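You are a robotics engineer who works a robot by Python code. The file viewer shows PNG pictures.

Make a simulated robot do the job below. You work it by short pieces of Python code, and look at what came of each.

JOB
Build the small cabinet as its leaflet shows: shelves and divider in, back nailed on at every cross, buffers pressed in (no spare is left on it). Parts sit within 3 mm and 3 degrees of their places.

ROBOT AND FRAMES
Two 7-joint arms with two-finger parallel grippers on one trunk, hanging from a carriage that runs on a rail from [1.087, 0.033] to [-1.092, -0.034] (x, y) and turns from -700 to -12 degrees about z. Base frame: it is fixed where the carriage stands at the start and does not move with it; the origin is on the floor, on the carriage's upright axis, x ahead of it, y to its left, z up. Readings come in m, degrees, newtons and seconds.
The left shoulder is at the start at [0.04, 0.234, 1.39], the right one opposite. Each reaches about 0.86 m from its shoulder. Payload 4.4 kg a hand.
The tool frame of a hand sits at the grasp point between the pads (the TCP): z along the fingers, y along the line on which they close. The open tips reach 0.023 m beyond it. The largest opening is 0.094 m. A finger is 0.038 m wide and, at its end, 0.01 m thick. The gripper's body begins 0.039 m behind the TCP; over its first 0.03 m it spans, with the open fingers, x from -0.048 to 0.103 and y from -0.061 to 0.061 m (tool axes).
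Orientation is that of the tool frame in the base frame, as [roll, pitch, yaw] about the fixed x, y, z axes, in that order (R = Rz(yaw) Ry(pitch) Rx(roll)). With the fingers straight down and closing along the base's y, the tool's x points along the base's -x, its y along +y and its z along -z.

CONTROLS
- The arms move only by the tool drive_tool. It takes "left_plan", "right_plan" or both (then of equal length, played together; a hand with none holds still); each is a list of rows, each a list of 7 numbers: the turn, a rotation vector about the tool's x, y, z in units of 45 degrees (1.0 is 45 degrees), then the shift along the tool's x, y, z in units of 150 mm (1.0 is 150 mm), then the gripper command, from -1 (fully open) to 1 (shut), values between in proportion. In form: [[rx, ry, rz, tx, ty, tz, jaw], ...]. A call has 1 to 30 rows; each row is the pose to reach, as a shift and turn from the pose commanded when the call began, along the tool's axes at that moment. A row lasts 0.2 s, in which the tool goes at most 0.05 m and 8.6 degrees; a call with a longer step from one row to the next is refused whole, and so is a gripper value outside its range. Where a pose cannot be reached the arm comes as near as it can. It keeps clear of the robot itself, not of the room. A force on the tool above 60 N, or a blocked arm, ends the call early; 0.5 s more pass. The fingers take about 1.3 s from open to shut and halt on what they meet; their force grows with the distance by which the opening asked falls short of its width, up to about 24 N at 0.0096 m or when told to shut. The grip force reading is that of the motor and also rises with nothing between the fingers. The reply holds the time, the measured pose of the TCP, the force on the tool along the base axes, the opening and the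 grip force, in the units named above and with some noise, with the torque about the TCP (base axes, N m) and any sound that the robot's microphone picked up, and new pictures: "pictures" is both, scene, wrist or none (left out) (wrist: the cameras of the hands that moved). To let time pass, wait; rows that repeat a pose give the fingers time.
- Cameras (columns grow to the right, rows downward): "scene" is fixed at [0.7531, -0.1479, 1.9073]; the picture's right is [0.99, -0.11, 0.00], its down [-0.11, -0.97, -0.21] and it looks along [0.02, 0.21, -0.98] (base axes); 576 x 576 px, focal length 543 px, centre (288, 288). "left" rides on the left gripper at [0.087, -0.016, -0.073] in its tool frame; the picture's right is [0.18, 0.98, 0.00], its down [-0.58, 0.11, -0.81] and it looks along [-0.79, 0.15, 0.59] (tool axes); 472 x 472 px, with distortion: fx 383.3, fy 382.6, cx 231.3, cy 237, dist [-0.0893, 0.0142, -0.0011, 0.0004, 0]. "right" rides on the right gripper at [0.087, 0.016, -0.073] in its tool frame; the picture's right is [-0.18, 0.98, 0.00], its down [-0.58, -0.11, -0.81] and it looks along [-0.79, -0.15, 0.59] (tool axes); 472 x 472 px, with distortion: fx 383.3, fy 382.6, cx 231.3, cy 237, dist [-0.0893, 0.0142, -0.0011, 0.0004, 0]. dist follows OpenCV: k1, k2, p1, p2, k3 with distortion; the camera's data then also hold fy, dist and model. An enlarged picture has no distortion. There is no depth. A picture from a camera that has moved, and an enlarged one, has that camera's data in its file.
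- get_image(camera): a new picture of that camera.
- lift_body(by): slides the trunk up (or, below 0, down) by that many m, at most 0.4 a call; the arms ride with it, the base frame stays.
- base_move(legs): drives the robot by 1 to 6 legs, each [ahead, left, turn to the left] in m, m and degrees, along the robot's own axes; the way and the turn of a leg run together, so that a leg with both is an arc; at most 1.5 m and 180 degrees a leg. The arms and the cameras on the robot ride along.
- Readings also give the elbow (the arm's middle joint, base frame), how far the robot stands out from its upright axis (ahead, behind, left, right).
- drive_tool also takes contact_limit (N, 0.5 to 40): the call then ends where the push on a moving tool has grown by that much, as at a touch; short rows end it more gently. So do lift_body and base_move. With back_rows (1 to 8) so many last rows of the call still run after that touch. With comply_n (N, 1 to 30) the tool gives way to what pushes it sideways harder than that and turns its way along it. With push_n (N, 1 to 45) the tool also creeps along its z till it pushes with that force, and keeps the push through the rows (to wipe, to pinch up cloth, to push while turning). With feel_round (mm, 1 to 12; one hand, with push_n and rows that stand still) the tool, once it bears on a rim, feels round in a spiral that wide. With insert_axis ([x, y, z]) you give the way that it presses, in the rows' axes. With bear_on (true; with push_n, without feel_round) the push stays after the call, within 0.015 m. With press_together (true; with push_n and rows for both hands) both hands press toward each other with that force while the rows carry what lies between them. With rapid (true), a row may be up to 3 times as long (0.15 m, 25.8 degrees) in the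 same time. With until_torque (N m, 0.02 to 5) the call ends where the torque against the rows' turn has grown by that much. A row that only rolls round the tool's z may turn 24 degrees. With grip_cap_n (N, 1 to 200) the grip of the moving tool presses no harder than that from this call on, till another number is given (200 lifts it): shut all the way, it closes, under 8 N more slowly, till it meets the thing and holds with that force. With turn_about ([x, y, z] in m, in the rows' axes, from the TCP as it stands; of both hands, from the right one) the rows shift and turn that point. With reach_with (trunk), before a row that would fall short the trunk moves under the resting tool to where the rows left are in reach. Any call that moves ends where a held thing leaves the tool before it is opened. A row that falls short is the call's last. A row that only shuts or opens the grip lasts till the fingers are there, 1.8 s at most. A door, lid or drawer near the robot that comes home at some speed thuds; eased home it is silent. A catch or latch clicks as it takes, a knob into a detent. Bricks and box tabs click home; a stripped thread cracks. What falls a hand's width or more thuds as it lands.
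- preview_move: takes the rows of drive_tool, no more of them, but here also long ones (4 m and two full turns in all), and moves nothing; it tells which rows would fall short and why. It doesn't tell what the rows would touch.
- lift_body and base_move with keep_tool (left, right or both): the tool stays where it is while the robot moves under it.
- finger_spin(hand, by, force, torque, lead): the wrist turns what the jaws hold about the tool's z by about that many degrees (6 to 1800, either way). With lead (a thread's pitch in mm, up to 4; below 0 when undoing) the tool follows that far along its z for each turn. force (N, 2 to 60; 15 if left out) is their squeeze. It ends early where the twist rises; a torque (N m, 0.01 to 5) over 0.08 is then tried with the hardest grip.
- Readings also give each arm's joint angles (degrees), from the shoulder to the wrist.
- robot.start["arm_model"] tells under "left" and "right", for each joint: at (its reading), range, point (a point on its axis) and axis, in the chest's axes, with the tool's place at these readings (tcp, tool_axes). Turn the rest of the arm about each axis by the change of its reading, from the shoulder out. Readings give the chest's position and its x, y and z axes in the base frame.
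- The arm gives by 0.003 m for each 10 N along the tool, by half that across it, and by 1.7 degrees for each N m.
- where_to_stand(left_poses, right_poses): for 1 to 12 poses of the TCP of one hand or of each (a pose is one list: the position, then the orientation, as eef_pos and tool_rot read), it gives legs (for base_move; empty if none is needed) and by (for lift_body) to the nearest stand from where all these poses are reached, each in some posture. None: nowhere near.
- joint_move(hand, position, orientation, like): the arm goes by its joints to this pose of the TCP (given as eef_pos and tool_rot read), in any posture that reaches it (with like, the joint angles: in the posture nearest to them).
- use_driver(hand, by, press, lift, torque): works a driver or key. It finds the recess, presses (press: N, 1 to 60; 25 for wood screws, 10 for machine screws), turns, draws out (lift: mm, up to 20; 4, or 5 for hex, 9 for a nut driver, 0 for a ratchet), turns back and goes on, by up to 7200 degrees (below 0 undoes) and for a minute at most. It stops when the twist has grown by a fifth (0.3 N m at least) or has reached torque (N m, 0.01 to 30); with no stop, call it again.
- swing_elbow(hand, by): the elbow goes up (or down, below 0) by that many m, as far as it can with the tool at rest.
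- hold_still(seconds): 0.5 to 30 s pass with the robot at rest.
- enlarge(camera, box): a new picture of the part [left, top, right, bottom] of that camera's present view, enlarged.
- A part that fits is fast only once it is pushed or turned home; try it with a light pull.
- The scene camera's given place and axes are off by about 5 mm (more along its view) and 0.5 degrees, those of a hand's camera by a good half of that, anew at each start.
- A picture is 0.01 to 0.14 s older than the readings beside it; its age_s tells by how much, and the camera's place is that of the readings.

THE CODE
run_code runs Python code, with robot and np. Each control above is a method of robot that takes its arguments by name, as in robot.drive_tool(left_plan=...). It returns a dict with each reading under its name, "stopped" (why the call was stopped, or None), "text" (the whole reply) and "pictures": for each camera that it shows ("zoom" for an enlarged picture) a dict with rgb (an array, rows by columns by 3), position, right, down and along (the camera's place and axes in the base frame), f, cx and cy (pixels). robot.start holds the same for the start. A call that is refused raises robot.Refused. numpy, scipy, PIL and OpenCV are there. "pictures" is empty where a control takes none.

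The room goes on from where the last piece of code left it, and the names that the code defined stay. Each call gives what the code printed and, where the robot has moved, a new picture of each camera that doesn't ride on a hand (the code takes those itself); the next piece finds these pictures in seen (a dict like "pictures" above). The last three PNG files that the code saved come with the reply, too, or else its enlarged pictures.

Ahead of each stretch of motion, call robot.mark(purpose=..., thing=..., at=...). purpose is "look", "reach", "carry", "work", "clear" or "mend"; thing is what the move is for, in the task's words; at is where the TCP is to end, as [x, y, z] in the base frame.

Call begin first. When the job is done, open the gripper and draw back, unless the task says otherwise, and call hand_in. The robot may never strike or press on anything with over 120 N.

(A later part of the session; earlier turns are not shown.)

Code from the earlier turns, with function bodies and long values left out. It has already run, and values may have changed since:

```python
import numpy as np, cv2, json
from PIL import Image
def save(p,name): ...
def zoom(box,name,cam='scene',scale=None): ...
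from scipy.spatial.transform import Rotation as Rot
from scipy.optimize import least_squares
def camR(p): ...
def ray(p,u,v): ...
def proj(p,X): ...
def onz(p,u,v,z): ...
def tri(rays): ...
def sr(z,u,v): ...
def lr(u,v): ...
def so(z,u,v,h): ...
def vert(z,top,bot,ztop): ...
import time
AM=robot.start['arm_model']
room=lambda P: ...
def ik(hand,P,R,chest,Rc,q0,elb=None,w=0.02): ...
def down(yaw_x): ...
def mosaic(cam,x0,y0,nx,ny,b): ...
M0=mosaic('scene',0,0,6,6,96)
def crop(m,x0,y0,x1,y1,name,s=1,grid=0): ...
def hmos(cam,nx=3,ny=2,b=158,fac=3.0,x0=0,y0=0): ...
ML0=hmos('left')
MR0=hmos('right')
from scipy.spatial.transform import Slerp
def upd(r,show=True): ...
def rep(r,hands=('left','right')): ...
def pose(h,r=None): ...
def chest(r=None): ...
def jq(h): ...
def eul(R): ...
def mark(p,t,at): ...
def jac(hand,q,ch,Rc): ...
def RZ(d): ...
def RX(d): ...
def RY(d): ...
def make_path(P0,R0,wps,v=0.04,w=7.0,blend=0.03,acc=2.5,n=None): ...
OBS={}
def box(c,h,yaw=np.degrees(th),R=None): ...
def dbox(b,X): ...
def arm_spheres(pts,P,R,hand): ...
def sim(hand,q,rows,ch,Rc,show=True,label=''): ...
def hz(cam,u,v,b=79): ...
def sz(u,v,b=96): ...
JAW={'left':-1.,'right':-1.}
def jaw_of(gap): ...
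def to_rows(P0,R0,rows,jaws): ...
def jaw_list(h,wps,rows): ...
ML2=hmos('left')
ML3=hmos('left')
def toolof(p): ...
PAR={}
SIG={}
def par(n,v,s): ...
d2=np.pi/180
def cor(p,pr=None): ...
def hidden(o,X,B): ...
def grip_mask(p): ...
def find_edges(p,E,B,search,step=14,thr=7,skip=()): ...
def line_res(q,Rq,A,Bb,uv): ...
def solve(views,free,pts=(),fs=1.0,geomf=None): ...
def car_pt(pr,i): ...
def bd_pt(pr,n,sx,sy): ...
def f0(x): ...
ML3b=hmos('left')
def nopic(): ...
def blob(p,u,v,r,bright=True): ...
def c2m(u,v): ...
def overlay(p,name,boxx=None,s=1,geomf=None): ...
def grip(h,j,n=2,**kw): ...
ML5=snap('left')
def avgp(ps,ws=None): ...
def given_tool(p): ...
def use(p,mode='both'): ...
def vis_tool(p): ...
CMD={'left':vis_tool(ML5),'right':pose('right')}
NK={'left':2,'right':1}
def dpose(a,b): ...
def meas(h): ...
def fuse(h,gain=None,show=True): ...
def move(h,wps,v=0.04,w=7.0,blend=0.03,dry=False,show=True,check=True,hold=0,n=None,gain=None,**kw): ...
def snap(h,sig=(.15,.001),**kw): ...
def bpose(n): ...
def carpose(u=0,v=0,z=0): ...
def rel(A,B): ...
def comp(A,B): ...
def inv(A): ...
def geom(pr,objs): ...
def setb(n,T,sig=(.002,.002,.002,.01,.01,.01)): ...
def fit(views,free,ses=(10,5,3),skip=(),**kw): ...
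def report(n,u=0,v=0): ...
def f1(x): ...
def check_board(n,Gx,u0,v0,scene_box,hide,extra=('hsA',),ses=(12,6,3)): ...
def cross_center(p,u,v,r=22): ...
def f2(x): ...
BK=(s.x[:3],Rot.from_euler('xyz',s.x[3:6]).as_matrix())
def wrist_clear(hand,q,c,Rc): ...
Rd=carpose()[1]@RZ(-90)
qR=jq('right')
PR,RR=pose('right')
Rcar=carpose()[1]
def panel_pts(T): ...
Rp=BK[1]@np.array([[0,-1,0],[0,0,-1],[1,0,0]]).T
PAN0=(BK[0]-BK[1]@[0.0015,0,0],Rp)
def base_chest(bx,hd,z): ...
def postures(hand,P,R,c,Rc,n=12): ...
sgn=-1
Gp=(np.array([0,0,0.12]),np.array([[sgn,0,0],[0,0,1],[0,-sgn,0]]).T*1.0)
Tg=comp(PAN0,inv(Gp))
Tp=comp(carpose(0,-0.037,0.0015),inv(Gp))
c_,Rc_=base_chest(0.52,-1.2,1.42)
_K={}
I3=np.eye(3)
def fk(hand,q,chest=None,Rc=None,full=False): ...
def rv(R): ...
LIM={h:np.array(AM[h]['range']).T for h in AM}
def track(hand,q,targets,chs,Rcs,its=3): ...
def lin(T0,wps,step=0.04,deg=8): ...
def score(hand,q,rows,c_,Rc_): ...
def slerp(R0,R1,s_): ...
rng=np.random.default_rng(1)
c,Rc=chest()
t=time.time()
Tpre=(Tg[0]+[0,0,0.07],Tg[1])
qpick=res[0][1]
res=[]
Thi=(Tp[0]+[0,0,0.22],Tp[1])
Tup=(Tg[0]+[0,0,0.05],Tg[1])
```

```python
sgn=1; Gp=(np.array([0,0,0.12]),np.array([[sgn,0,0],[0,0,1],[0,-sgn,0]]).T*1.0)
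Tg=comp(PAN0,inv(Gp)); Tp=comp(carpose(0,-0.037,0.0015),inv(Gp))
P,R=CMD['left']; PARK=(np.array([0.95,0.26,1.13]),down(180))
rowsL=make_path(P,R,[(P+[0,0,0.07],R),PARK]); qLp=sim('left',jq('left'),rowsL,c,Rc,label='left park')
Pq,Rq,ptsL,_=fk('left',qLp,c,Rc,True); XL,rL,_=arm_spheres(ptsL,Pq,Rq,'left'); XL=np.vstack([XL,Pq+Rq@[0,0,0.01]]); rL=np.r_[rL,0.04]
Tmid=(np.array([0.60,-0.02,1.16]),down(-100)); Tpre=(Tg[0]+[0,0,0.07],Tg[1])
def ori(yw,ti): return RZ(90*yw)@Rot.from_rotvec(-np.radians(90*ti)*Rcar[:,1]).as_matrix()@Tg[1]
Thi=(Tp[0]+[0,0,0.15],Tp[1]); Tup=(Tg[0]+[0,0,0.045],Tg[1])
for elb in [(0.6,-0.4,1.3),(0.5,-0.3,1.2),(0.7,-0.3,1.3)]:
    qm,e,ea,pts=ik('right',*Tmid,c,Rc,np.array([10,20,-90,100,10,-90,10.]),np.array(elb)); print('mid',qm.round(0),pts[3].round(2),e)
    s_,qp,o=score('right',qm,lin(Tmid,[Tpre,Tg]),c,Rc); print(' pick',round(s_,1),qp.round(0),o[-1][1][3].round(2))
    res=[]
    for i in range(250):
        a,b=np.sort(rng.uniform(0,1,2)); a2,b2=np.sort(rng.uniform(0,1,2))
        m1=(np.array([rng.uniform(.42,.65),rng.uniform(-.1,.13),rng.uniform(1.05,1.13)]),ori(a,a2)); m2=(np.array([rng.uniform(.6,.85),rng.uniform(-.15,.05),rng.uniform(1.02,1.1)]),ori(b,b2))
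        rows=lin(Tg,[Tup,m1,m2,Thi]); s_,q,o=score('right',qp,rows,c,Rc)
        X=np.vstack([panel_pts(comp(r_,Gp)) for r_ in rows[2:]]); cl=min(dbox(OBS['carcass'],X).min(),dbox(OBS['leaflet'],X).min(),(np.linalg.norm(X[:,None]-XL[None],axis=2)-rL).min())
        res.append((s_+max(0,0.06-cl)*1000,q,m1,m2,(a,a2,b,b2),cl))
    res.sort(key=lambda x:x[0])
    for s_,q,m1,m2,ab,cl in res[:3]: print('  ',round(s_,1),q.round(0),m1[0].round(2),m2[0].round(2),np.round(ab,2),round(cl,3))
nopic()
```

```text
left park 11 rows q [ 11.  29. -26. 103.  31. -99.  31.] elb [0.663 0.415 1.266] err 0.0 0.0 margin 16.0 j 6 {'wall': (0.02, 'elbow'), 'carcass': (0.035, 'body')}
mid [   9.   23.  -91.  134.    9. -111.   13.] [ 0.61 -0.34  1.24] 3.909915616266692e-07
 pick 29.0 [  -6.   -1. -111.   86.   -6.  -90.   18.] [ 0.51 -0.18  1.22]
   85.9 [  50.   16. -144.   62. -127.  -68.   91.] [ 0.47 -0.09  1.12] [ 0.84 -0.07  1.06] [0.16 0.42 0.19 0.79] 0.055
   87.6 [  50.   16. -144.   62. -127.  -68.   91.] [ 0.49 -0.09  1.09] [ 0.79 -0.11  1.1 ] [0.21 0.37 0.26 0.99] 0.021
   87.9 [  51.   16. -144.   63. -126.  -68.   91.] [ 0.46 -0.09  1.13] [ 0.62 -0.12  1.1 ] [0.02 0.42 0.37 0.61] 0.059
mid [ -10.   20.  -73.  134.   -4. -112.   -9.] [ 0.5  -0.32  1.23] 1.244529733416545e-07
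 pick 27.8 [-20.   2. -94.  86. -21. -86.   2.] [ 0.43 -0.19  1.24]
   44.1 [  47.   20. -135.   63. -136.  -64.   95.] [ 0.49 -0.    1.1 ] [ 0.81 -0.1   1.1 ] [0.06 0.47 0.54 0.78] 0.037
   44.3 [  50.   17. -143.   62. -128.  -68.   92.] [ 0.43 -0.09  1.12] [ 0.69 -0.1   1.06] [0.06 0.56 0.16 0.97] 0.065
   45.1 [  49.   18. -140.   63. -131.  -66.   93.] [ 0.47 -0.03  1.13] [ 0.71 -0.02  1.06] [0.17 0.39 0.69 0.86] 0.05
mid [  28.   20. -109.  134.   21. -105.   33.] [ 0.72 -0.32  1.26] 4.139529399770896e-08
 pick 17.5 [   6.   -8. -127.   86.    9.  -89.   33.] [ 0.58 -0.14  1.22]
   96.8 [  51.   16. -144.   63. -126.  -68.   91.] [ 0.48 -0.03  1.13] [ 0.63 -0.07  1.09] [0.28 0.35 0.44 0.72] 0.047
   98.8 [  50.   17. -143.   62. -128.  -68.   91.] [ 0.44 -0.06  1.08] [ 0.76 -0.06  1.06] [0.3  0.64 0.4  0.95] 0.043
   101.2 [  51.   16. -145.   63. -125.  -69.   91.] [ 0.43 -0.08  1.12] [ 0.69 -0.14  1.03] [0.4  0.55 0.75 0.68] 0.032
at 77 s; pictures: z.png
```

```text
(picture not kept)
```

```python
sgn=-1; Gp=(np.array([0,0,0.12]),np.array([[sgn,0,0],[0,0,1],[0,-sgn,0]]).T*1.0)
Tg=comp(PAN0,inv(Gp)); Tp=comp(carpose(0,-0.037,0.0015),inv(Gp))
P,R=CMD['left']
for pk in [(np.array([1.0,0.2,1.13]),down(180)),(np.array([1.0,0.22,1.13]),down(200)),(np.array([0.98,0.2,1.13]),down(220))]:
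    qLp=sim('left',jq('left'),make_path(P,R,[(P+[0,0,0.07],R),pk]),c,Rc,label='left park')
PARK=(np.array([1.0,0.2,1.13]),down(180)); qLp=sim('left',jq('left'),make_path(P,R,[(P+[0,0,0.07],R),PARK]),c,Rc,show=False)
Pq,Rq,ptsL,_=fk('left',qLp,c,Rc,True); XL,rL,_=arm_spheres(ptsL,Pq,Rq,'left'); XL=np.vstack([XL,Pq+Rq@[0,0,0.01]]); rL=np.r_[rL,0.04]
Tpre=(Tg[0]+[0,0,0.07],Tg[1]); Thi=(Tp[0]+[0,0,0.15],Tp[1]); Tup=(Tg[0]+[0,0,0.045],Tg[1])
MID1=(np.array([0.74,-0.04,1.13]),down(135))
s_,qp,o=score('right',qR,lin((PR,RR),[MID1,Tpre,Tg]),c,Rc); print(s_,qp.round(0),o[-1][1][3])
def ev(x):
    m1=(x[:3],ori(x[6],x[7])); m2=(x[3:6],ori(x[8],x[9])); rows=lin(Tg,[Tup,m1,m2,Thi]); s_,q,o=score('right',qp,rows,c,Rc)
    X=np.vstack([panel_pts(comp(r_,Gp)) for r_ in rows[2:]]); cl=min(dbox(OBS['carcass'],X).min(),dbox(OBS['leaflet'],X).min(),(np.linalg.norm(X[:,None]-XL[None],axis=2)-rL).min(),X[:,2].min()-0.76)
    lo,hi=LIM['right']; return s_+max(0,0.05-cl)*2000+np.clip(20-np.minimum(q-lo,hi-q),0,None).sum(),q,cl,m1,m2
best=None
for i in range(200):
    a,b=np.sort(rng.uniform(0,1,2)); a2,b2=np.sort(rng.uniform(0,1,2))
    x=np.array([rng.uniform(.42,.7),rng.uniform(-.1,.13),rng.uniform(1.06,1.16),rng.uniform(.6,.9),rng.uniform(-.15,.05),rng.uniform(1.02,1.14),a,a2,b,b2]); e=ev(x)
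    if best is None or e[0]<best[0][0]: best=(e,x)
for i in range(400):
    x=best[1]+rng.normal(size=10)*np.array([.02]*6+[.07]*4)*rng.uniform(.2,1); e=ev(x)
    if e[0]<best[0][0]: best=(e,x)
print(best[0][:3],best[1]); CAR_WP=best[0][3:]
for x in track('right',qp,lin(Tg,[Tup,*CAR_WP,Thi]),[c]*99,[Rc]*99)[::2]: print(x[0].round(0),x[1][3].round(2))
nopic()
```

```text
left park 11 rows q [  19.   20.  -30.   93.   27. -100.   31.] elb [0.715 0.357 1.261] err 0.0 0.0 margin 15.0 j 6 {'carcass': (0.035, 'body')}
left park 12 rows q [  17.   18.  -24.   94.   23. -102.   46.] elb [0.702 0.349 1.252] err 0.0 0.0 margin 13.0 j 6 {'carcass': (0.034, 'body')}
left park 11 rows q [  13.   12.  -19.   97.   16. -105.   62.] elb [0.679 0.315 1.236] err 0.0 0.0 margin 10.0 j 6 {'carcass': (0.035, 'body')}
59.832885364127634 [  12.  -13. -135.   86. -163.   88.   42.] [ 0.6111 -0.1148  1.2322]
(np.float64(69.42825284110718), array([  43.0919,   23.0483, -123.9139,   62.5224, -147.3621,  -60.7022,  -79.9038]), np.float64(0.049943216496004354)) [ 0.7196  0.0734  1.2277  0.7942 -0.1555  1.12    0.751  -0.2483  1.0006  0.7216]
[  12.  -13. -134.   90. -163.   91.   42.] [ 0.62 -0.11  1.23]
[  18.  -13. -131.  100. -156.   96.   36.] [ 0.65 -0.12  1.24]
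[  29.  -11. -125.  107. -144.   98.   23.] [ 0.72 -0.12  1.26]
[  39.  -10. -120.  112. -131.   98.    7.] [ 0.78 -0.13  1.3 ]
[  49.   -8. -114.  114. -119.   99.   -9.] [ 0.83 -0.15  1.34]
[  58.   -6. -109.  113. -109.  100.  -28.] [ 0.87 -0.16  1.38]
[  62.    1. -108.  117. -111.   96.  -40.] [ 0.88 -0.2   1.4 ]
[  62.   13. -111.  126. -126.   84.  -47.] [ 0.88 -0.28  1.4 ]
[  60.   27. -114.  130. -139.   67.  -56.] [ 0.85 -0.37  1.41]
[  58.   40. -116.  129. -148.   45.  -66.] [ 0.8  -0.44  1.42]
[  59.   49. -121.  123. -149.   18.  -78.] [ 0.77 -0.49  1.44]
[  63.   50. -132.  112. -148.  -12.  -84.] [ 0.77 -0.5   1.45]
[  57.   44. -131.   97. -149.  -33.  -85.] [ 0.78 -0.46  1.42]
[  48.   31. -126.   76. -148.  -51.  -82.] [ 0.79 -0.39  1.35]
at 77 s; pictures: z.png
```

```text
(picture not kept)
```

```python
def move2(wl,wr,v=0.04,w=7.0,blend=0.03,dry=False,delay=(0,0),gain=None,show=True,vr=None,**kw):
    rows={};jaws={}
    for h,wp,dl,vv in (('left',wl,delay[0],v),('right',wr,delay[1],vr or v)):
        r_=make_path(*CMD[h],wp,vv,w,blend); j_=jaw_list(h,wp,r_)
        rows[h]=[CMD[h]+(0,)]*dl+r_; jaws[h]=[JAW[h]]*dl+j_
    N=max(len(x) for x in rows.values())
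    for h in rows:
        rows[h]+=[rows[h][-1]]*(N-len(rows[h])); jaws[h]+=[jaws[h][-1]]*(N-len(jaws[h]))
    c_,Rc_=chest(); sp={}
    for h in rows:
        if show: sim(h,jq(h),rows[h],c_,Rc_,label='sim '+h)
        sp[h]=[arm_spheres(o[1],x[0],x[1],h) for o,x in zip(track(h,jq(h),[x[:2] for x in rows[h]],[c_]*N,[Rc_]*N),rows[h])]
    dmin=min((np.linalg.norm(a[0][:,None]-b[0][None],axis=2)-a[1][:,None]-b[1][None]).min() for a,b in zip(sp['left'],sp['right']))
    if show: print('arm to arm',round(dmin,3))
    nc=int(np.ceil(N/30)); m=int(np.ceil(N/nc))
    if dry:
        print(robot.preview_move(**{h+'_plan':to_rows(*CMD[h],rows[h][::nc],jaws[h][::nc]) for h in rows})['text']); return
    for i in range(0,N,m):
        r=robot.drive_tool(**{h+'_plan':to_rows(*CMD[h],rows[h][i:i+m],jaws[h][i:i+m]) for h in rows},**kw); upd(r,False)
        for h in rows: CMD[h]=rows[h][min(i+m,N)-1][:2]; JAW[h]=jaws[h][min(i+m,N)-1]
        if r['stopped']: break
    if show: rep(r)
    for h in rows:
        if r['stopped']: NK[h]=0
        fuse(h,None if r['stopped'] else gain,show)
    return r
P,R=CMD['left']; mark('clear','divider',PARK[0])
grip('left',jaw_of(0.034),1)
NK['right']=0; fuse('right')
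WL=[(P+[0,0,0.07],R),PARK]; WR=[MID1+(jaw_of(0.06),),(Tg[0]+[0.03,-0.015,0.085],Tg[1],jaw_of(0.035)),(Tg[0]+[0,0,0.055],Tg[1])]
move2(WL,WR,dry=True); nopic()
```

```text
t=78.1 stopped=None base=[0.5189, 0.0149, -1.2] chest_z=1.5894
 left: p=[0.8373, 0.1094, 0.8672] rot=[-179.9, 0.0, -178.3] F=[-0.1, -0.9, 1.0] T=[-0.04, -0.03, -0.01] gap=0.0338 grip=0.1 q=[5.2, 6.2, -41.5, 59.6, 9.4, -59.7, 39.5] elb=[0.6249, 0.266, 1.2175]
 extra: {'left_mean force': [-0.15, 0.87, -0.55], 'right_mean force': [-0.04, 0.11, -0.1], "left joints allow a turn about the tool's z of": [270.0, -110.0]}
  vs cmd: tcp [-0.8 -0.6  0.7] [0. 0. 0.] cam [-0.7 -0.6  0.6] [-0.02  0.06 -0.22] fk [ 1.5 -0.3  0.6] [ 0.04  0.   -0.06]
sim left 23 rows q [  19.   20.  -30.   93.   27. -100.   31.] elb [0.715 0.357 1.261] err 0.0 0.0 margin 15.0 j 6 {'carcass': (0.035, 'body')}
sim right 23 rows q [  12.  -12. -132.   96. -163.   97.   42.] elb [ 0.614 -0.117  1.232] err 0.0 0.0 margin 1.0 j 5 {}
arm to arm 0.175
right hand would fall short: row 21, 22, 23 (row 21: the arm would meet the robot's body; short by 0.012 m and 1.0 degrees; another posture of the arm reaches the last pose; with reach_with the robot looks for a place from which the rows are in reach)
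at 78 s; pictures: scene, z.png
```

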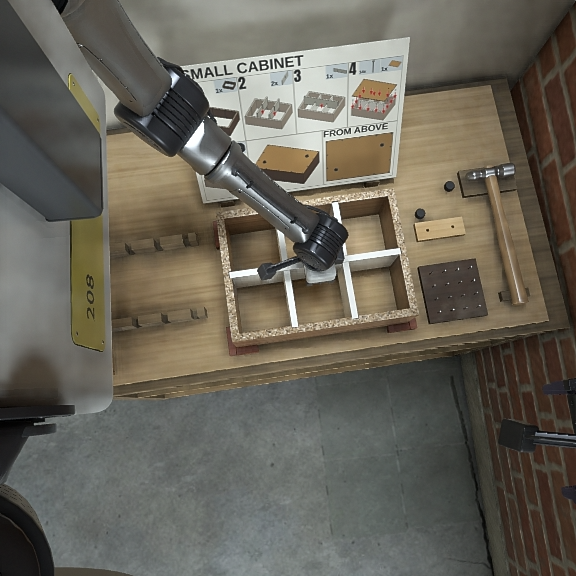

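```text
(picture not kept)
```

```python
print(robot.where_to_stand(right_poses=[[float(x) for x in np.r_[Tg[0],eul(Tg[1])]],[float(x) for x in np.r_[Tpre[0],eul(Tg[1])]]])['text'])
for db in (0.17,0.22,0.27):
    d=np.array([-db,-db*0.0307,0]); c_=c+d
    s_,qp,o=score('right',qR,lin((PR+d,RR),[(np.array([0.55,0.0,1.15]),down(125)),Tpre,Tg]),c_,Rc); print(db,round(s_,1),qp.round(0),o[-1][1][3].round(2))
    for m1,m2,e_ in [(((0.50,0.0,1.14),.6,0.),((0.56,-0.13,1.10),1,.6),0),(((0.48,0.02,1.12),.4,0.1),((0.56,-0.1,1.08),.9,.7),0),(((0.48,0.05,1.10),.2,0.3),((0.56,-0.05,1.06),.7,.8),0),(((0.5,-0.1,1.12),.9,0.),((0.56,-0.1,1.08),1,.7),0)]:
        rows=lin(Tg,[Tup,(np.array(m1[0]),ori(*m1[1:])),(np.array(m2[0]),ori(*m2[1:])),(Thi[0]+d-[0.03,0,0],Thi[1])]); s2,q,o=score('right',qp,rows,c_,Rc)
        X=np.vstack([panel_pts(comp(r_,Gp)) for r_ in rows[2:]]); Q=np.array([x[0] for x in o])
        print('   ',round(s2,1),q.round(0),'min j2',Q[:,1].min().round(0),'min j5',Q[:,4].min().round(0),'clear',round(dbox(OBS['carcass'],X).min(),3),round(X[:,2].min(),3),round((np.linalg.norm(X[:,None]-(XL+d)[None],axis=2)-rL).min(),3))
nopic()
```

```text
legs: []
by: 0.0
0.17 57.2 [  18.   -2. -110.   91. -164.   87.   17.] [ 0.49 -0.18  1.23]
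    71.5 [  41.   25. -122.   67. -149.  -58.  -83.] min j2 -2.0 min j5 -163.0 clear 0.004 0.828 0.053
    402.5 [  44.   24. -128.   67. -143.  -60.  -86.] min j2 -2.0 min j5 -163.0 clear 0.0 0.827 0.053
    1134.6 [  62.   23. -104.  110. -164.   50.  -42.] min j2 -21.0 min j5 -164.0 clear 0.004 0.824 0.053
    71.1 [  36.   28. -112.   67. -160.  -55.  -77.] min j2 -2.0 min j5 -163.0 clear -0.004 0.823 0.053
0.22 50.9 [  18.   -1. -102.   90. -163.   87.    9.] [ 0.45 -0.19  1.23]
    52.6 [  36.   28. -113.   67. -159.  -56.  -77.] min j2 -0.0 min j5 -163.0 clear 0.004 0.828 0.053
    984.8 [  39.   26. -119.   67. -153.  -57.  -81.] min j2 -0.0 min j5 -163.0 clear 0.0 0.827 0.053
    1169.8 [  64.   30. -105.  117. -164.   61.  -39.] min j2 -20.0 min j5 -164.0 clear 0.004 0.824 0.053
    53.1 [  36.   28. -111.   67. -160.  -55.  -76.] min j2 -0.0 min j5 -163.0 clear -0.004 0.823 0.053
0.27 48.4 [  18.   -0.  -95.   88. -163.   87.    1.] [ 0.4  -0.2   1.23]
    986.1 [ -20.   58.  -27.  103.  -93.   38. -160.] min j2 0.0 min j5 -162.0 clear 0.004 0.828 0.053
    238.9 [  40.   26. -121.   67. -150.  -57.  -82.] min j2 0.0 min j5 -164.0 clear 0.0 0.827 0.053
    1177.1 [  94.   -6. -125.  127. -164.   63.    5.] min j2 -22.0 min j5 -164.0 clear 0.004 0.824 0.053
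    87.9 [  48.   20. -140.   67. -131.  -64.  -92.] min j2 0.0 min j5 -162.0 clear -0.004 0.823 0.053
at 78 s; pictures: scene, z.png
```

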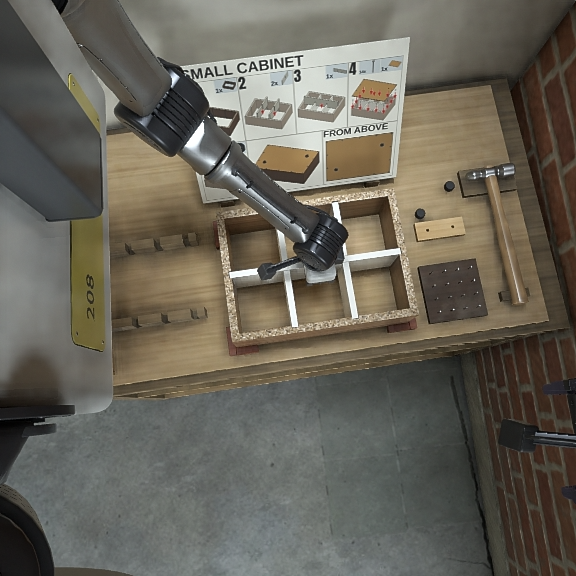

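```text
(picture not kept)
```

```python
sgn=1; Gp=(np.array([0,0,0.12]),np.array([[sgn,0,0],[0,0,1],[0,-sgn,0]]).T*1.0)
Tg=comp(PAN0,inv(Gp)); Tp=comp(carpose(0,-0.037,0.0015),inv(Gp)); Tpre=(Tg[0]+[0,0,0.06],Tg[1]); Thi=(Tp[0]+[0,0,0.15],Tp[1]); Tup=(Tg[0]+[0,0,0.045],Tg[1])
Tmid=(np.array([0.46,0.05,1.13]),down(-88))
for elb in [(0.36,-0.3,1.25),(0.45,-0.3,1.2)]:
    qm,e,ea,pts=ik('right',*Tmid,c,Rc,np.array([-10,10,-90,100,-10,-90,0.]),np.array(elb)); print('mid',qm.round(0),pts[3].round(2),e)
    for t_ in np.linspace(0,1,7):
        Pq,Rq,pts,_=fk('right',qR+(qm-qR)*t_,c,Rc,True); X,r_,_=arm_spheres(pts,Pq,Rq,'right'); X=np.vstack([X,Pq]); r_=np.r_[r_,0.05]
        d_=Tmid[0]-PR; dev=np.linalg.norm(np.cross(Pq-PR,d_))/np.linalg.norm(d_)
        print('    ',Pq.round(2),round(dev,2),round((np.linalg.norm(X[:,None]-XL[None],axis=2)-rL-r_[:,None]).min(),3))
    s_,qp,o=score('right',qm,lin(Tmid,[Tpre,Tg]),c,Rc); print(' pick',round(s_,1),qp.round(0),o[-1][1][3].round(2))
    best=None
    def ev(x):
        m1=(x[:3],ori(x[6],x[7])); m2=(x[3:6],ori(x[8],x[9])); rows=lin(Tg,[Tup,m1,m2,Thi]); s_,q,o=score('right',qp,rows,c,Rc)
        X=np.vstack([panel_pts(comp(r_,Gp)) for r_ in rows[2:]]); cl=min(dbox(OBS['carcass'],X).min(),dbox(OBS['leaflet'],X).min(),(np.linalg.norm(X[:,None]-XL[None],axis=2)-rL).min(),X[:,2].min()-0.76)
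        lo,hi=LIM['right']; return s_+max(0,0.045-cl)*2000+np.clip(25-np.minimum(q-lo,hi-q),0,None).sum()+max(0,-min(x_[0][1] for x_ in o))*3,q,cl,m1,m2
    for i in range(200):
        a,b=np.sort(rng.uniform(0,1,2)); a2,b2=np.sort(rng.uniform(0,1,2))
        x=np.array([rng.uniform(.42,.7),rng.uniform(-.15,.13),rng.uniform(1.06,1.16),rng.uniform(.5,.9),rng.uniform(-.15,.05),rng.uniform(1.02,1.14),a,a2,b,b2]); e=ev(x)
        if best is None or e[0]<best[0][0]: best=(e,x)
    for i in range(300):
        x=best[1]+rng.normal(size=10)*np.array([.02]*6+[.07]*4)*rng.uniform(.2,1); x[6:]=x[6:].clip(0,1); e=ev(x)
        if e[0]<best[0][0]: best=(e,x)
    print(best[0][:3],best[1])
    if elb[0]==0.36: QM=qm; CAR_WP=best[0][3:]
nopic()
```

```text
mid [ -30.   12.  -80.  119.  -27. -100.  -19.] [ 0.38 -0.26  1.26] 1.3989261538812646e-07
     [ 1.05 -0.22  1.33] 0.0 0.315
     [ 0.96 -0.07  1.24] 0.11 0.166
     [0.88 0.04 1.22] 0.17 0.069
     [0.83 0.09 1.21] 0.19 0.048
     [0.76 0.09 1.17] 0.17 0.101
     [0.64 0.07 1.11] 0.11 0.194
     [0.46 0.05 1.13] 0.0 0.21
 pick 3.9 [-29.   1. -82.  86. -30. -81.  -7.] [ 0.38 -0.19  1.26]
(np.float64(19.117966516702978), array([ 18.1841,  25.9933, -70.6644,  62.5302, -23.8246,  58.6178, -49.6467]), np.float64(0.04515803032065423)) [ 0.4911 -0.078   1.1417  0.8691 -0.0436  1.0556  0.3612  0.3268  1.      0.84  ]
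mid [ -15.   13.  -94.  119.  -17. -106.   -4.] [ 0.46 -0.27  1.23] 1.0067933743105483e-07
     [ 1.05 -0.22  1.33] 0.0 0.315
     [ 0.96 -0.06  1.25] 0.12 0.162
     [0.88 0.05 1.23] 0.18 0.066
     [0.83 0.1  1.22] 0.2 0.041
     [0.76 0.1  1.16] 0.18 0.095
     [0.63 0.09 1.11] 0.12 0.186
     [0.46 0.05 1.13] 0.0 0.21
 pick 4.4 [-18.   1. -96.  86. -19. -87.   4.] [ 0.44 -0.19  1.23]
(np.float64(25.08692424530269), array([ 24.4503,  27.2569, -83.883 ,  62.5276,  -9.9266,  56.717 , -57.0865]), np.float64(0.045877549073370244)) [ 0.3766  0.1215  1.1377  0.867  -0.0355  1.1519  0.243   0.3265  0.3035  0.306 ]
at 78 s; pictures: z.png
```

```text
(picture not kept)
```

```python
P,R=CMD['left']
move('left',[(P+[0,0,0.07],R),(PARK[0],PARK[1],jaw_of(0.03))])
M20=mosaic('scene',216,168,2,2,96); M20['objs']=('car','hsB','hsA','hd'); M20['thr']=4; setb('hd',(carpose(0,0,-0.002)[0],Rd),sig=(.002,.002,.0005,.005,.005,.002)); overlay(M20,'a.png')
mark('reach','back',Tg[0])
r=upd(robot.joint_move(hand='right',position=[float(x) for x in Tmid[0]],orientation=eul(Tmid[1]),like=[float(x) for x in QM]),False); rep(r)
CMD['right']=Tmid; NK['right']=3; fuse('right')
```

```text
sim 11 rows q [  19.   20.  -30.   93.   27. -100.   31.] elb [0.715 0.357 1.261] err 0.0 0.0 margin 15.0 j 6 {'carcass': (0.035, 'body')}
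t=80.6 stopped=None base=[0.5189, 0.0149, -1.2] chest_z=1.5905
 left: p=[0.9985, 0.1987, 1.1295] rot=[179.9, 0.0, -180.0] F=[0.9, -0.1, -0.6] T=[0.0, 0.01, -0.02] gap=0.0309 grip=0.1 q=[19.4, 19.4, -30.1, 92.9, 26.3, -100.2, 31.2] elb=[0.7132, 0.3552, 1.2604]
 extra: {"left joints allow a turn about the tool's z of": [230.0, -140.0]}
  vs cmd: tcp [-1.5 -1.3 -0.5] [ 0.1 -0.   0. ] cam [-0.6 -0.2 -0.6] [ 0.09 -0.07  0.27] fk [ 0.4  0.5 -1.1] [0.14 0.05 0.09]
t=85.8 stopped=None base=[0.5189, 0.0149, -1.2] chest_z=1.5901
 left: p=[0.9984, 0.1985, 1.1293] rot=[179.8, 0.0, -180.0] F=[0.1, -0.8, -0.3] T=[0.06, 0.0, -0.02] gap=0.0309 grip=0.0 q=[19.4, 19.4, -30.1, 93.0, 26.2, -100.3, 31.3] elb=[0.7135, 0.3562, 1.2605]
 right: p=[0.4597, 0.0503, 1.1296] rot=[-179.8, 0.0, -88.2] F=[0.0, -0.2, -1.6] T=[0.03, 0.0, -0.02] gap=0.0942 grip=0.0 q=[-30.4, 12.1, -79.2, 118.7, -28.1, -99.5, -20.1] elb=[0.3716, -0.2621, 1.2661]
  vs cmd: tcp [-0.3  0.3 -0.4] [ 0.01 -0.2  -0.2 ] cam [-1.2  0.6  1. ] [ 0.02 -0.05 -0.31] fk [0.9 1.1 0.5] [ 0.03 -0.09 -0.23]
at 86 s; pictures: scene, a.png
```

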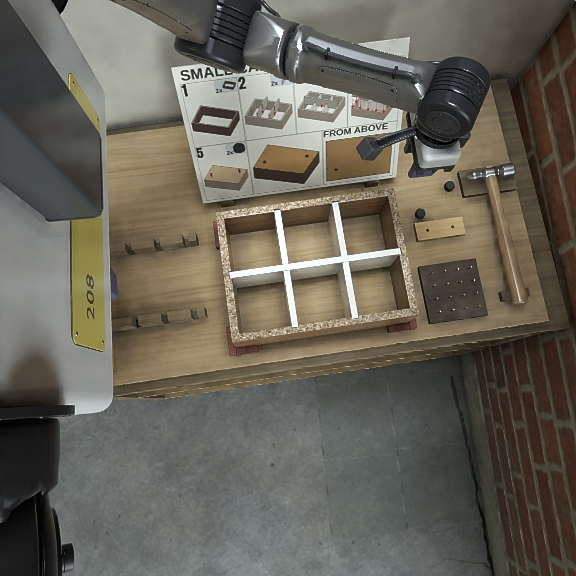

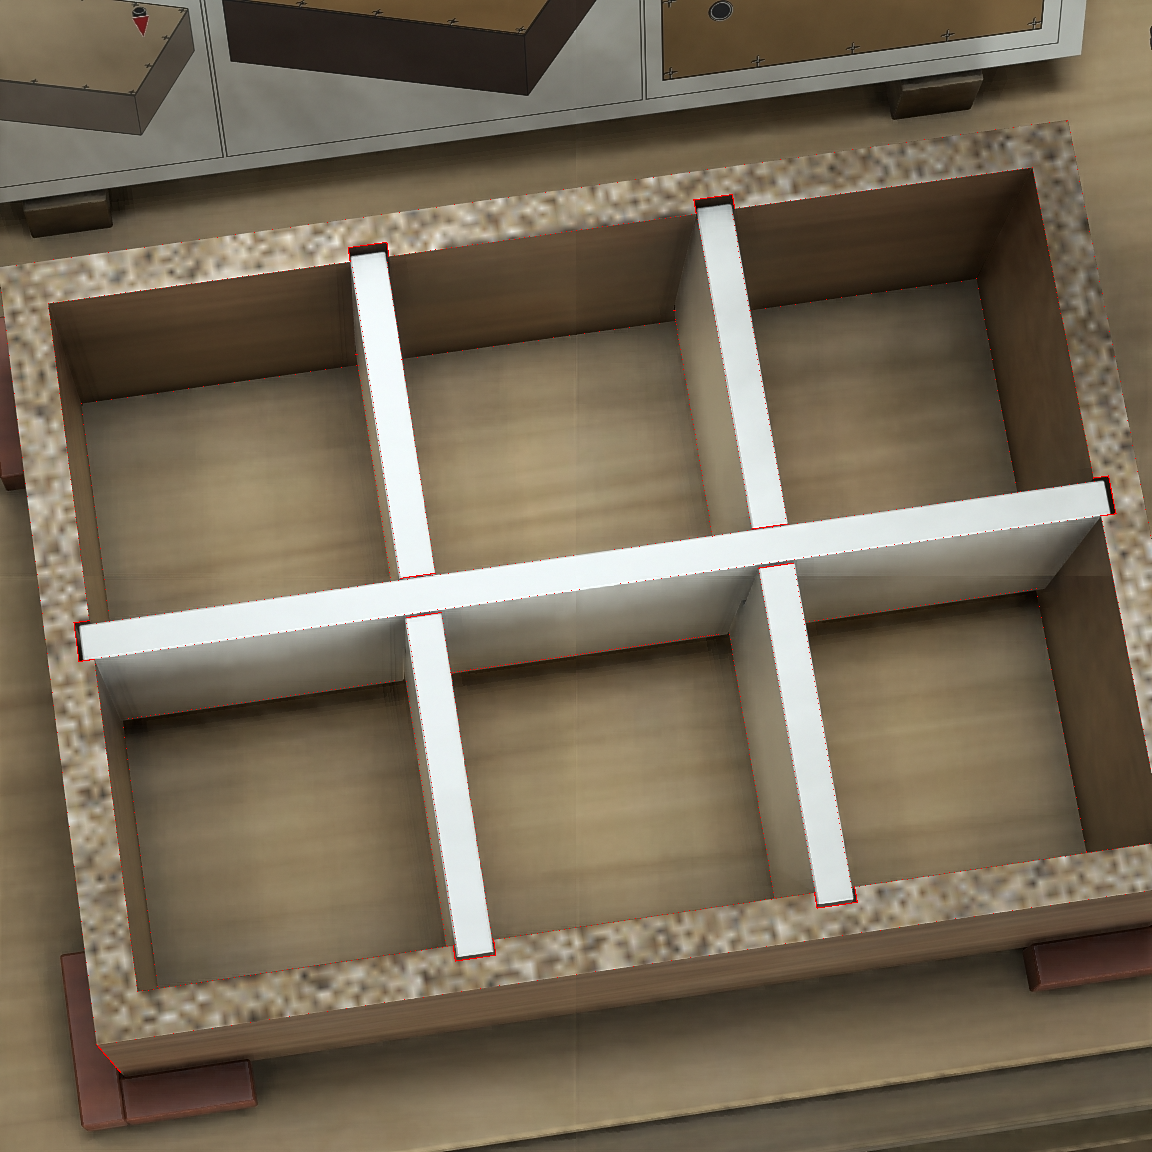

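```python
def draw(p,X,name,s=1,boxx=None):
    im=p['rgb'].copy()
    for u,v in proj(cor(p),X):
        if abs(u)<1e4 and abs(v)<1e4: cv2.drawMarker(im,(int(u+.5),int(v+.5)),(255,0,0),cv2.MARKER_CROSS,13,1)
    crop(im,*(boxx or (0,0,im.shape[1],im.shape[0])),name,s)
CR=[(a,b) for a in (-.1725,-.09,0,.09,.1725) for b in (-.1225,.1225)]+[(a,b) for a in (-.1725,.1725) for b in (-.042,.042)]
def pan_marks(T): return np.array([T[0]+T[1]@[a,b,0.0015] for a,b in CR+[(.125,.06),(-.125,-.06),(.18,.13),(-.18,.13),(.18,-.13),(-.18,-.13)]])
MR2=snap('right'); draw(MR2,pan_marks(PAN0),'a.png',0.8)
move('right',[(Tg[0]+[0.01,-0.015,0.08],Tg[1],jaw_of(0.05)),(Tg[0]+[0,0,0.05],Tg[1],jaw_of(0.035))],v=0.03)
MR3=snap('right'); draw(MR3,pan_marks(PAN0),'b.png',0.8)
```

```text
sim 7 rows q [-32.   2. -83.  95. -32. -88. -11.] elb [ 0.361 -0.197  1.27 ] err 0.0 0.0 margin 16.0 j 6 {}
t=88.2 stopped=None base=[0.5189, 0.0149, -1.2] chest_z=1.5901
 right: p=[0.3961, 0.1246, 1.0717] rot=[-179.3, -0.1, -88.2] F=[0.1, 0.5, 0.9] T=[0.01, 0.01, 0.02] gap=0.0403 grip=0.1 q=[-32.3, 2.1, -82.5, 94.7, -32.5, -88.3, -10.9] elb=[0.3594, -0.1973, 1.2729]
 extra: {"right joints allow a turn about the tool's z of": [140.0, -170.0]}
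  vs cmd: tcp [-1.7 -2.  -1.6] [-0.16  0.16  0.03] cam [-0.1 -0.9 -0.1] [-0.15  0.14 -0.11] fk [-0.6 -0.7 -1.3] [-0.27  0.13  0.09]
at 88 s; pictures: scene, a.png, b.png
```

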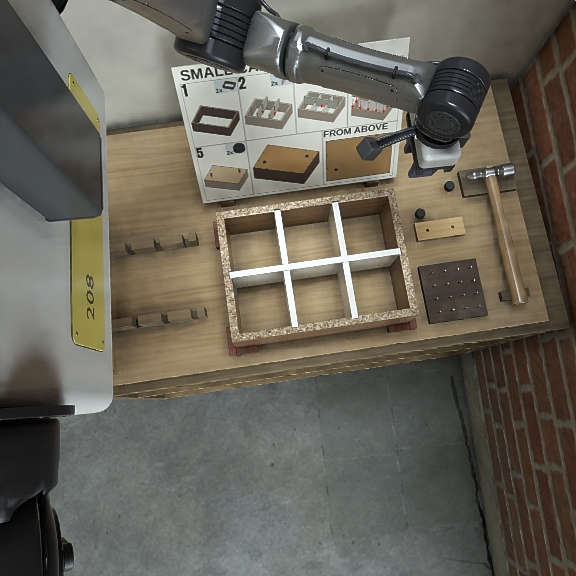

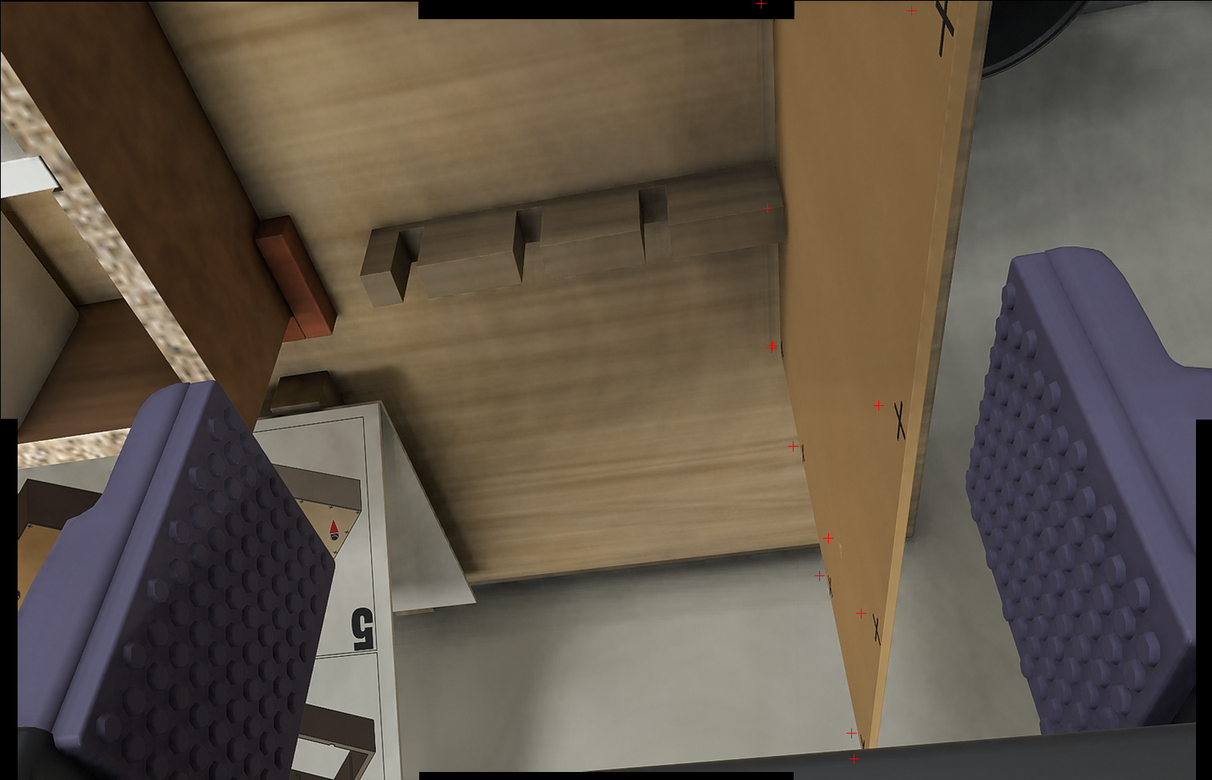

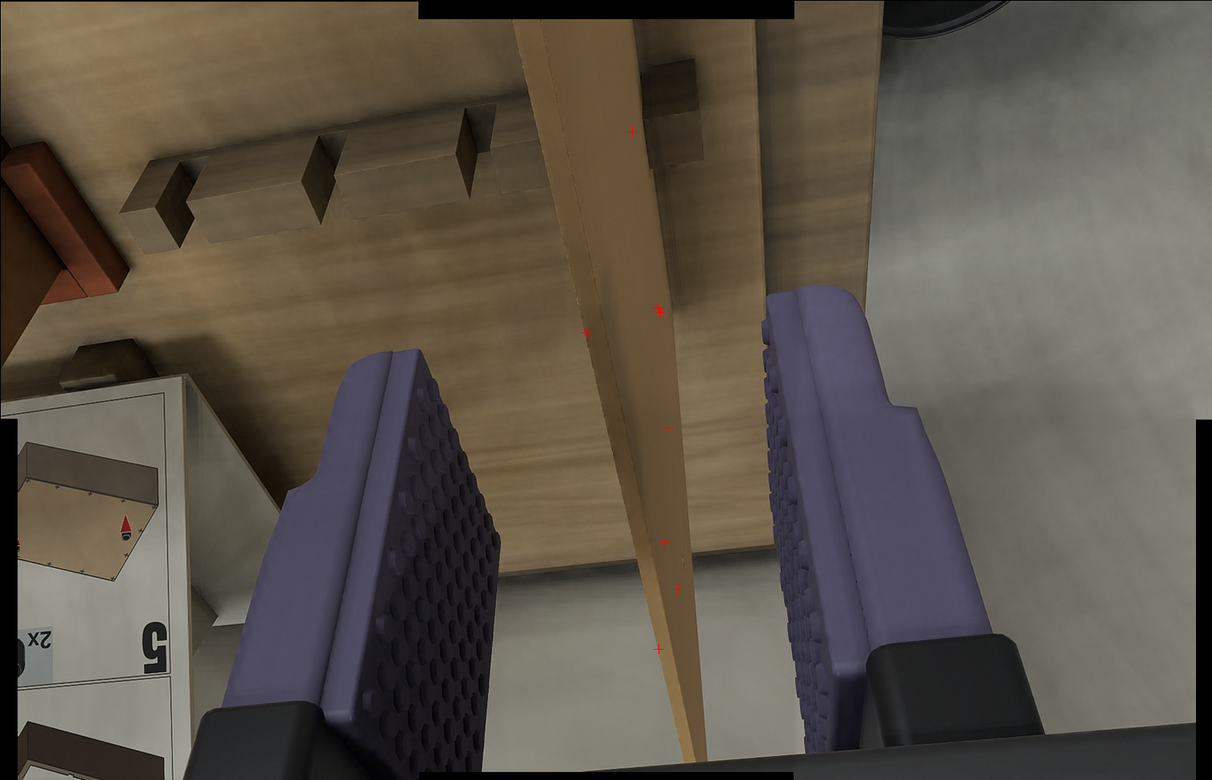

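```python
MR0['tcp']=pose('right',robot.start); MR0['given']=(MR0['position'].copy(),camR(MR0)); use(MR0); MR0['id']='vr0'; par('vr0',[0]*6,[.12*d2]*3+[.0006]*3)
for p in (MR2,MR3): SIG[p['id']]=(np.zeros(6),np.array([.12*d2]*3+[.0006]*3))
MR0['objs']=MR2['objs']=('car',); MR3['objs']=()
TRr=[[(M0,np.array([1219,1220.])),(ML0,np.array([908.,343])),(MR2,np.array([380,402])/.8),(MR3,np.array([187,375])/.8)],
     [(M0,np.array([1177,1442.])),(ML3,np.array([574.,402])),(MR2,np.array([361,274])/.8),(MR3,np.array([120,212])/.8)]]
sd,st=solve([],['right',MR2['id'],MR3['id']],TRr); print(PAR['right'])
sd,st=fit([MR0,MR2],['right','vr0',MR2['id'],MR3['id']],ses=(14,7,3),pts=TRr); print(st,np.degrees(PAR['right'][:3]),PAR['right'][3:],sd['right'])
for tr in TRr: print(tri([ray(cor(p),*uv) for p,uv in tr]))
ob=[((0,-.1225),(944,20)),((-.09,-.1225),(900,420)),((-.1725,-.1225),(877,629)),((-.1725,-.042),(831,587)),((-.1725,.042),(803,454)),((-.1725,.1225),(782,349))]
print(pan_marks(PAN0)[:2])
def f3(x):
    T=(PAN0[0]+x[:3],Rot.from_rotvec(x[3:]).as_matrix()@PAN0[1]); X=np.array([T[0]+T[1]@[a,b,0.0015] for (a,b),_ in ob])
    return np.r_[(proj(cor(MR2),X)-np.array([uv for _,uv in ob])/.8).ravel()/1.5,x[:3]*300,x[3:]*[500,30,200]]
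s=least_squares(f3,np.zeros(6)); print(s.x,s.fun.round(1)); PAN1=(PAN0[0]+s.x[:3],Rot.from_rotvec(s.x[3:]).as_matrix()@PAN0[1]); print('top centre',PAN1[0]+PAN1[1]@[0,-.13,0],PAN0[0]+PAN0[1]@[0,-.13,0])
X=np.array([PAN1[0]+PAN1[1]@[a,b,z_] for a in np.linspace(-.18,.18,25) for b in (-.13,.13) for z_ in (-.0015,.0015)])
draw(MR3,X,'b.png',0.8); overlay(MR0,'a.png',s=0.6)
```

```text
[ 0.0056  0.0012 -0.0017 -0.0035 -0.0013  0.0063]
[(24, 0.12, 0.22), (72, 0.18, 0.9)] [ 0.0396 -0.1032 -0.1351] [-0.0024 -0.0045  0.0075] [0.0021 0.002  0.0019 0.001  0.001  0.0007]
(array([0.6213, 0.2886, 0.7982]), [0.1, 0.2, 0.3, 0.2])
(array([0.6009, 0.205 , 0.8065]), [0.1, 0.4, 0.5, 0.2])
[[0.3939 0.2991 1.026 ]
 [0.3976 0.2994 0.781 ]]
[ 0.0005 -0.0589 -0.01    0.1695 -0.008  -0.0339] [  0.5  17.3   2.3  28.6   2.8  39.    1.6 -60.2  -4.2 -48.1  -7.4 -30.9   0.2 -17.7  -3.   84.7  -0.2  -6.8]
top centre [0.3967 0.0459 1.0214] [0.3976 0.1266 1.0333]
at 88 s; pictures: b.png, a.png
```

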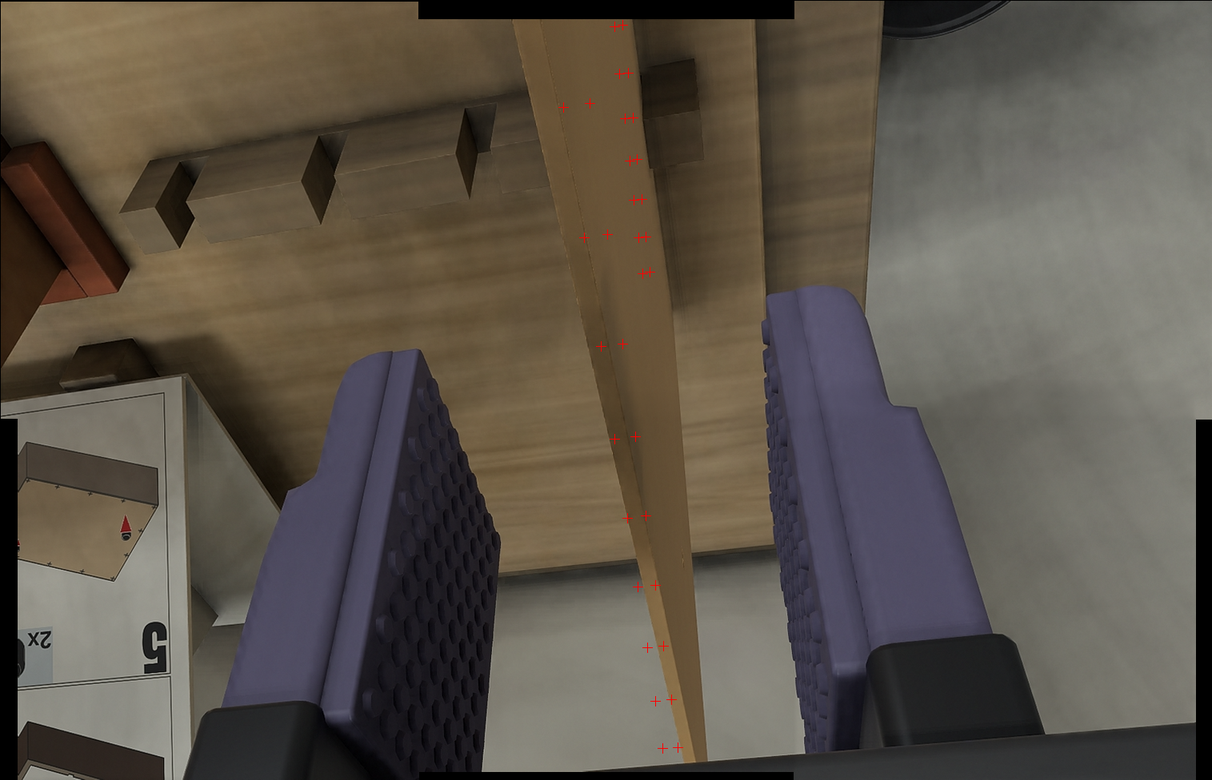

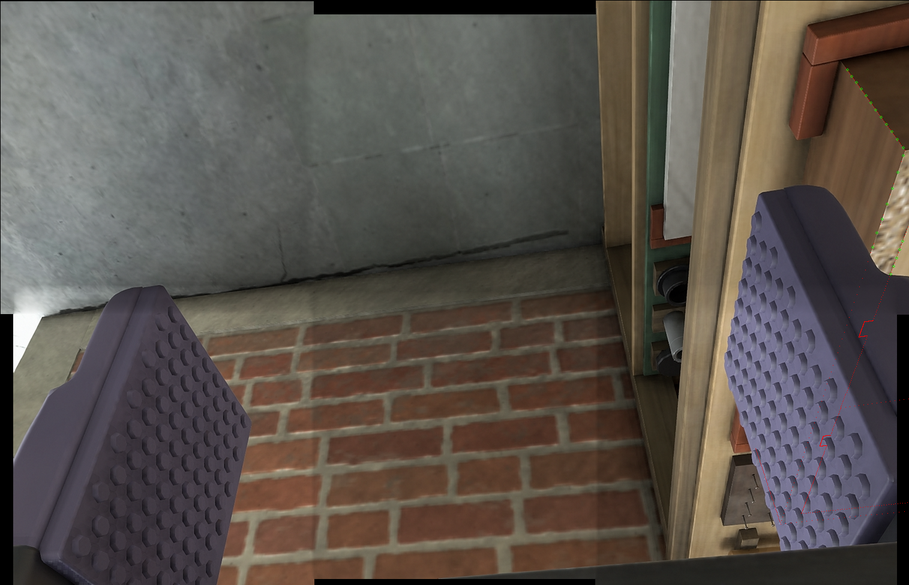

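```python
def tiles(items,name,s=4,r=50,cols=4):
    ims=[]
    for p,u,v in items:
        a=crop(p,u-r,v-r,u+r,v+r,None,s); a=np.clip(a.astype(float)*1.35,0,255).astype(np.uint8)
        for i in range(0,2*r,10):
            cv2.line(a,(int(i*s),0),(int(i*s),6 if i!=r else 16),(255,255,0),1); cv2.line(a,(0,int(i*s)),(6 if i!=r else 16,int(i*s)),(255,255,0),1)
        cv2.putText(a,f'{int(u)},{int(v)}',(20,a.shape[0]-8),0,0.5,(0,255,0),1); cv2.drawMarker(a,(int(r*s),int(r*s)),(255,0,0),cv2.MARKER_CROSS,9,1); ims.append(a)
    while len(ims)%cols: ims.append(np.zeros_like(ims[0]))
    Image.fromarray(np.vstack([np.hstack(ims[i:i+cols]) for i in range(0,len(ims),cols)])).save(name)
tiles([(ML2,1207,458),(ML2,1067,675),(ML2,291,308),(ML2,331,575),(ML3b,1035,430),(ML3b,927,655),(ML3b,499,340),(ML5,712,375),
       (MR2,267,477),(MR2,418,703),(MR2,1266,323),(MR2,1208,610),(MR3,524,437),(MR3,624,678),(MR3,959,370),(MR3,960,600)],'a.png',s=3.6)
print(ML2['cx'],ML2['cy'],MR2['cx'],MR2['cy'])
```

```text
743.0 762.0 743.0 762.0
at 88 s; pictures: a.png
```

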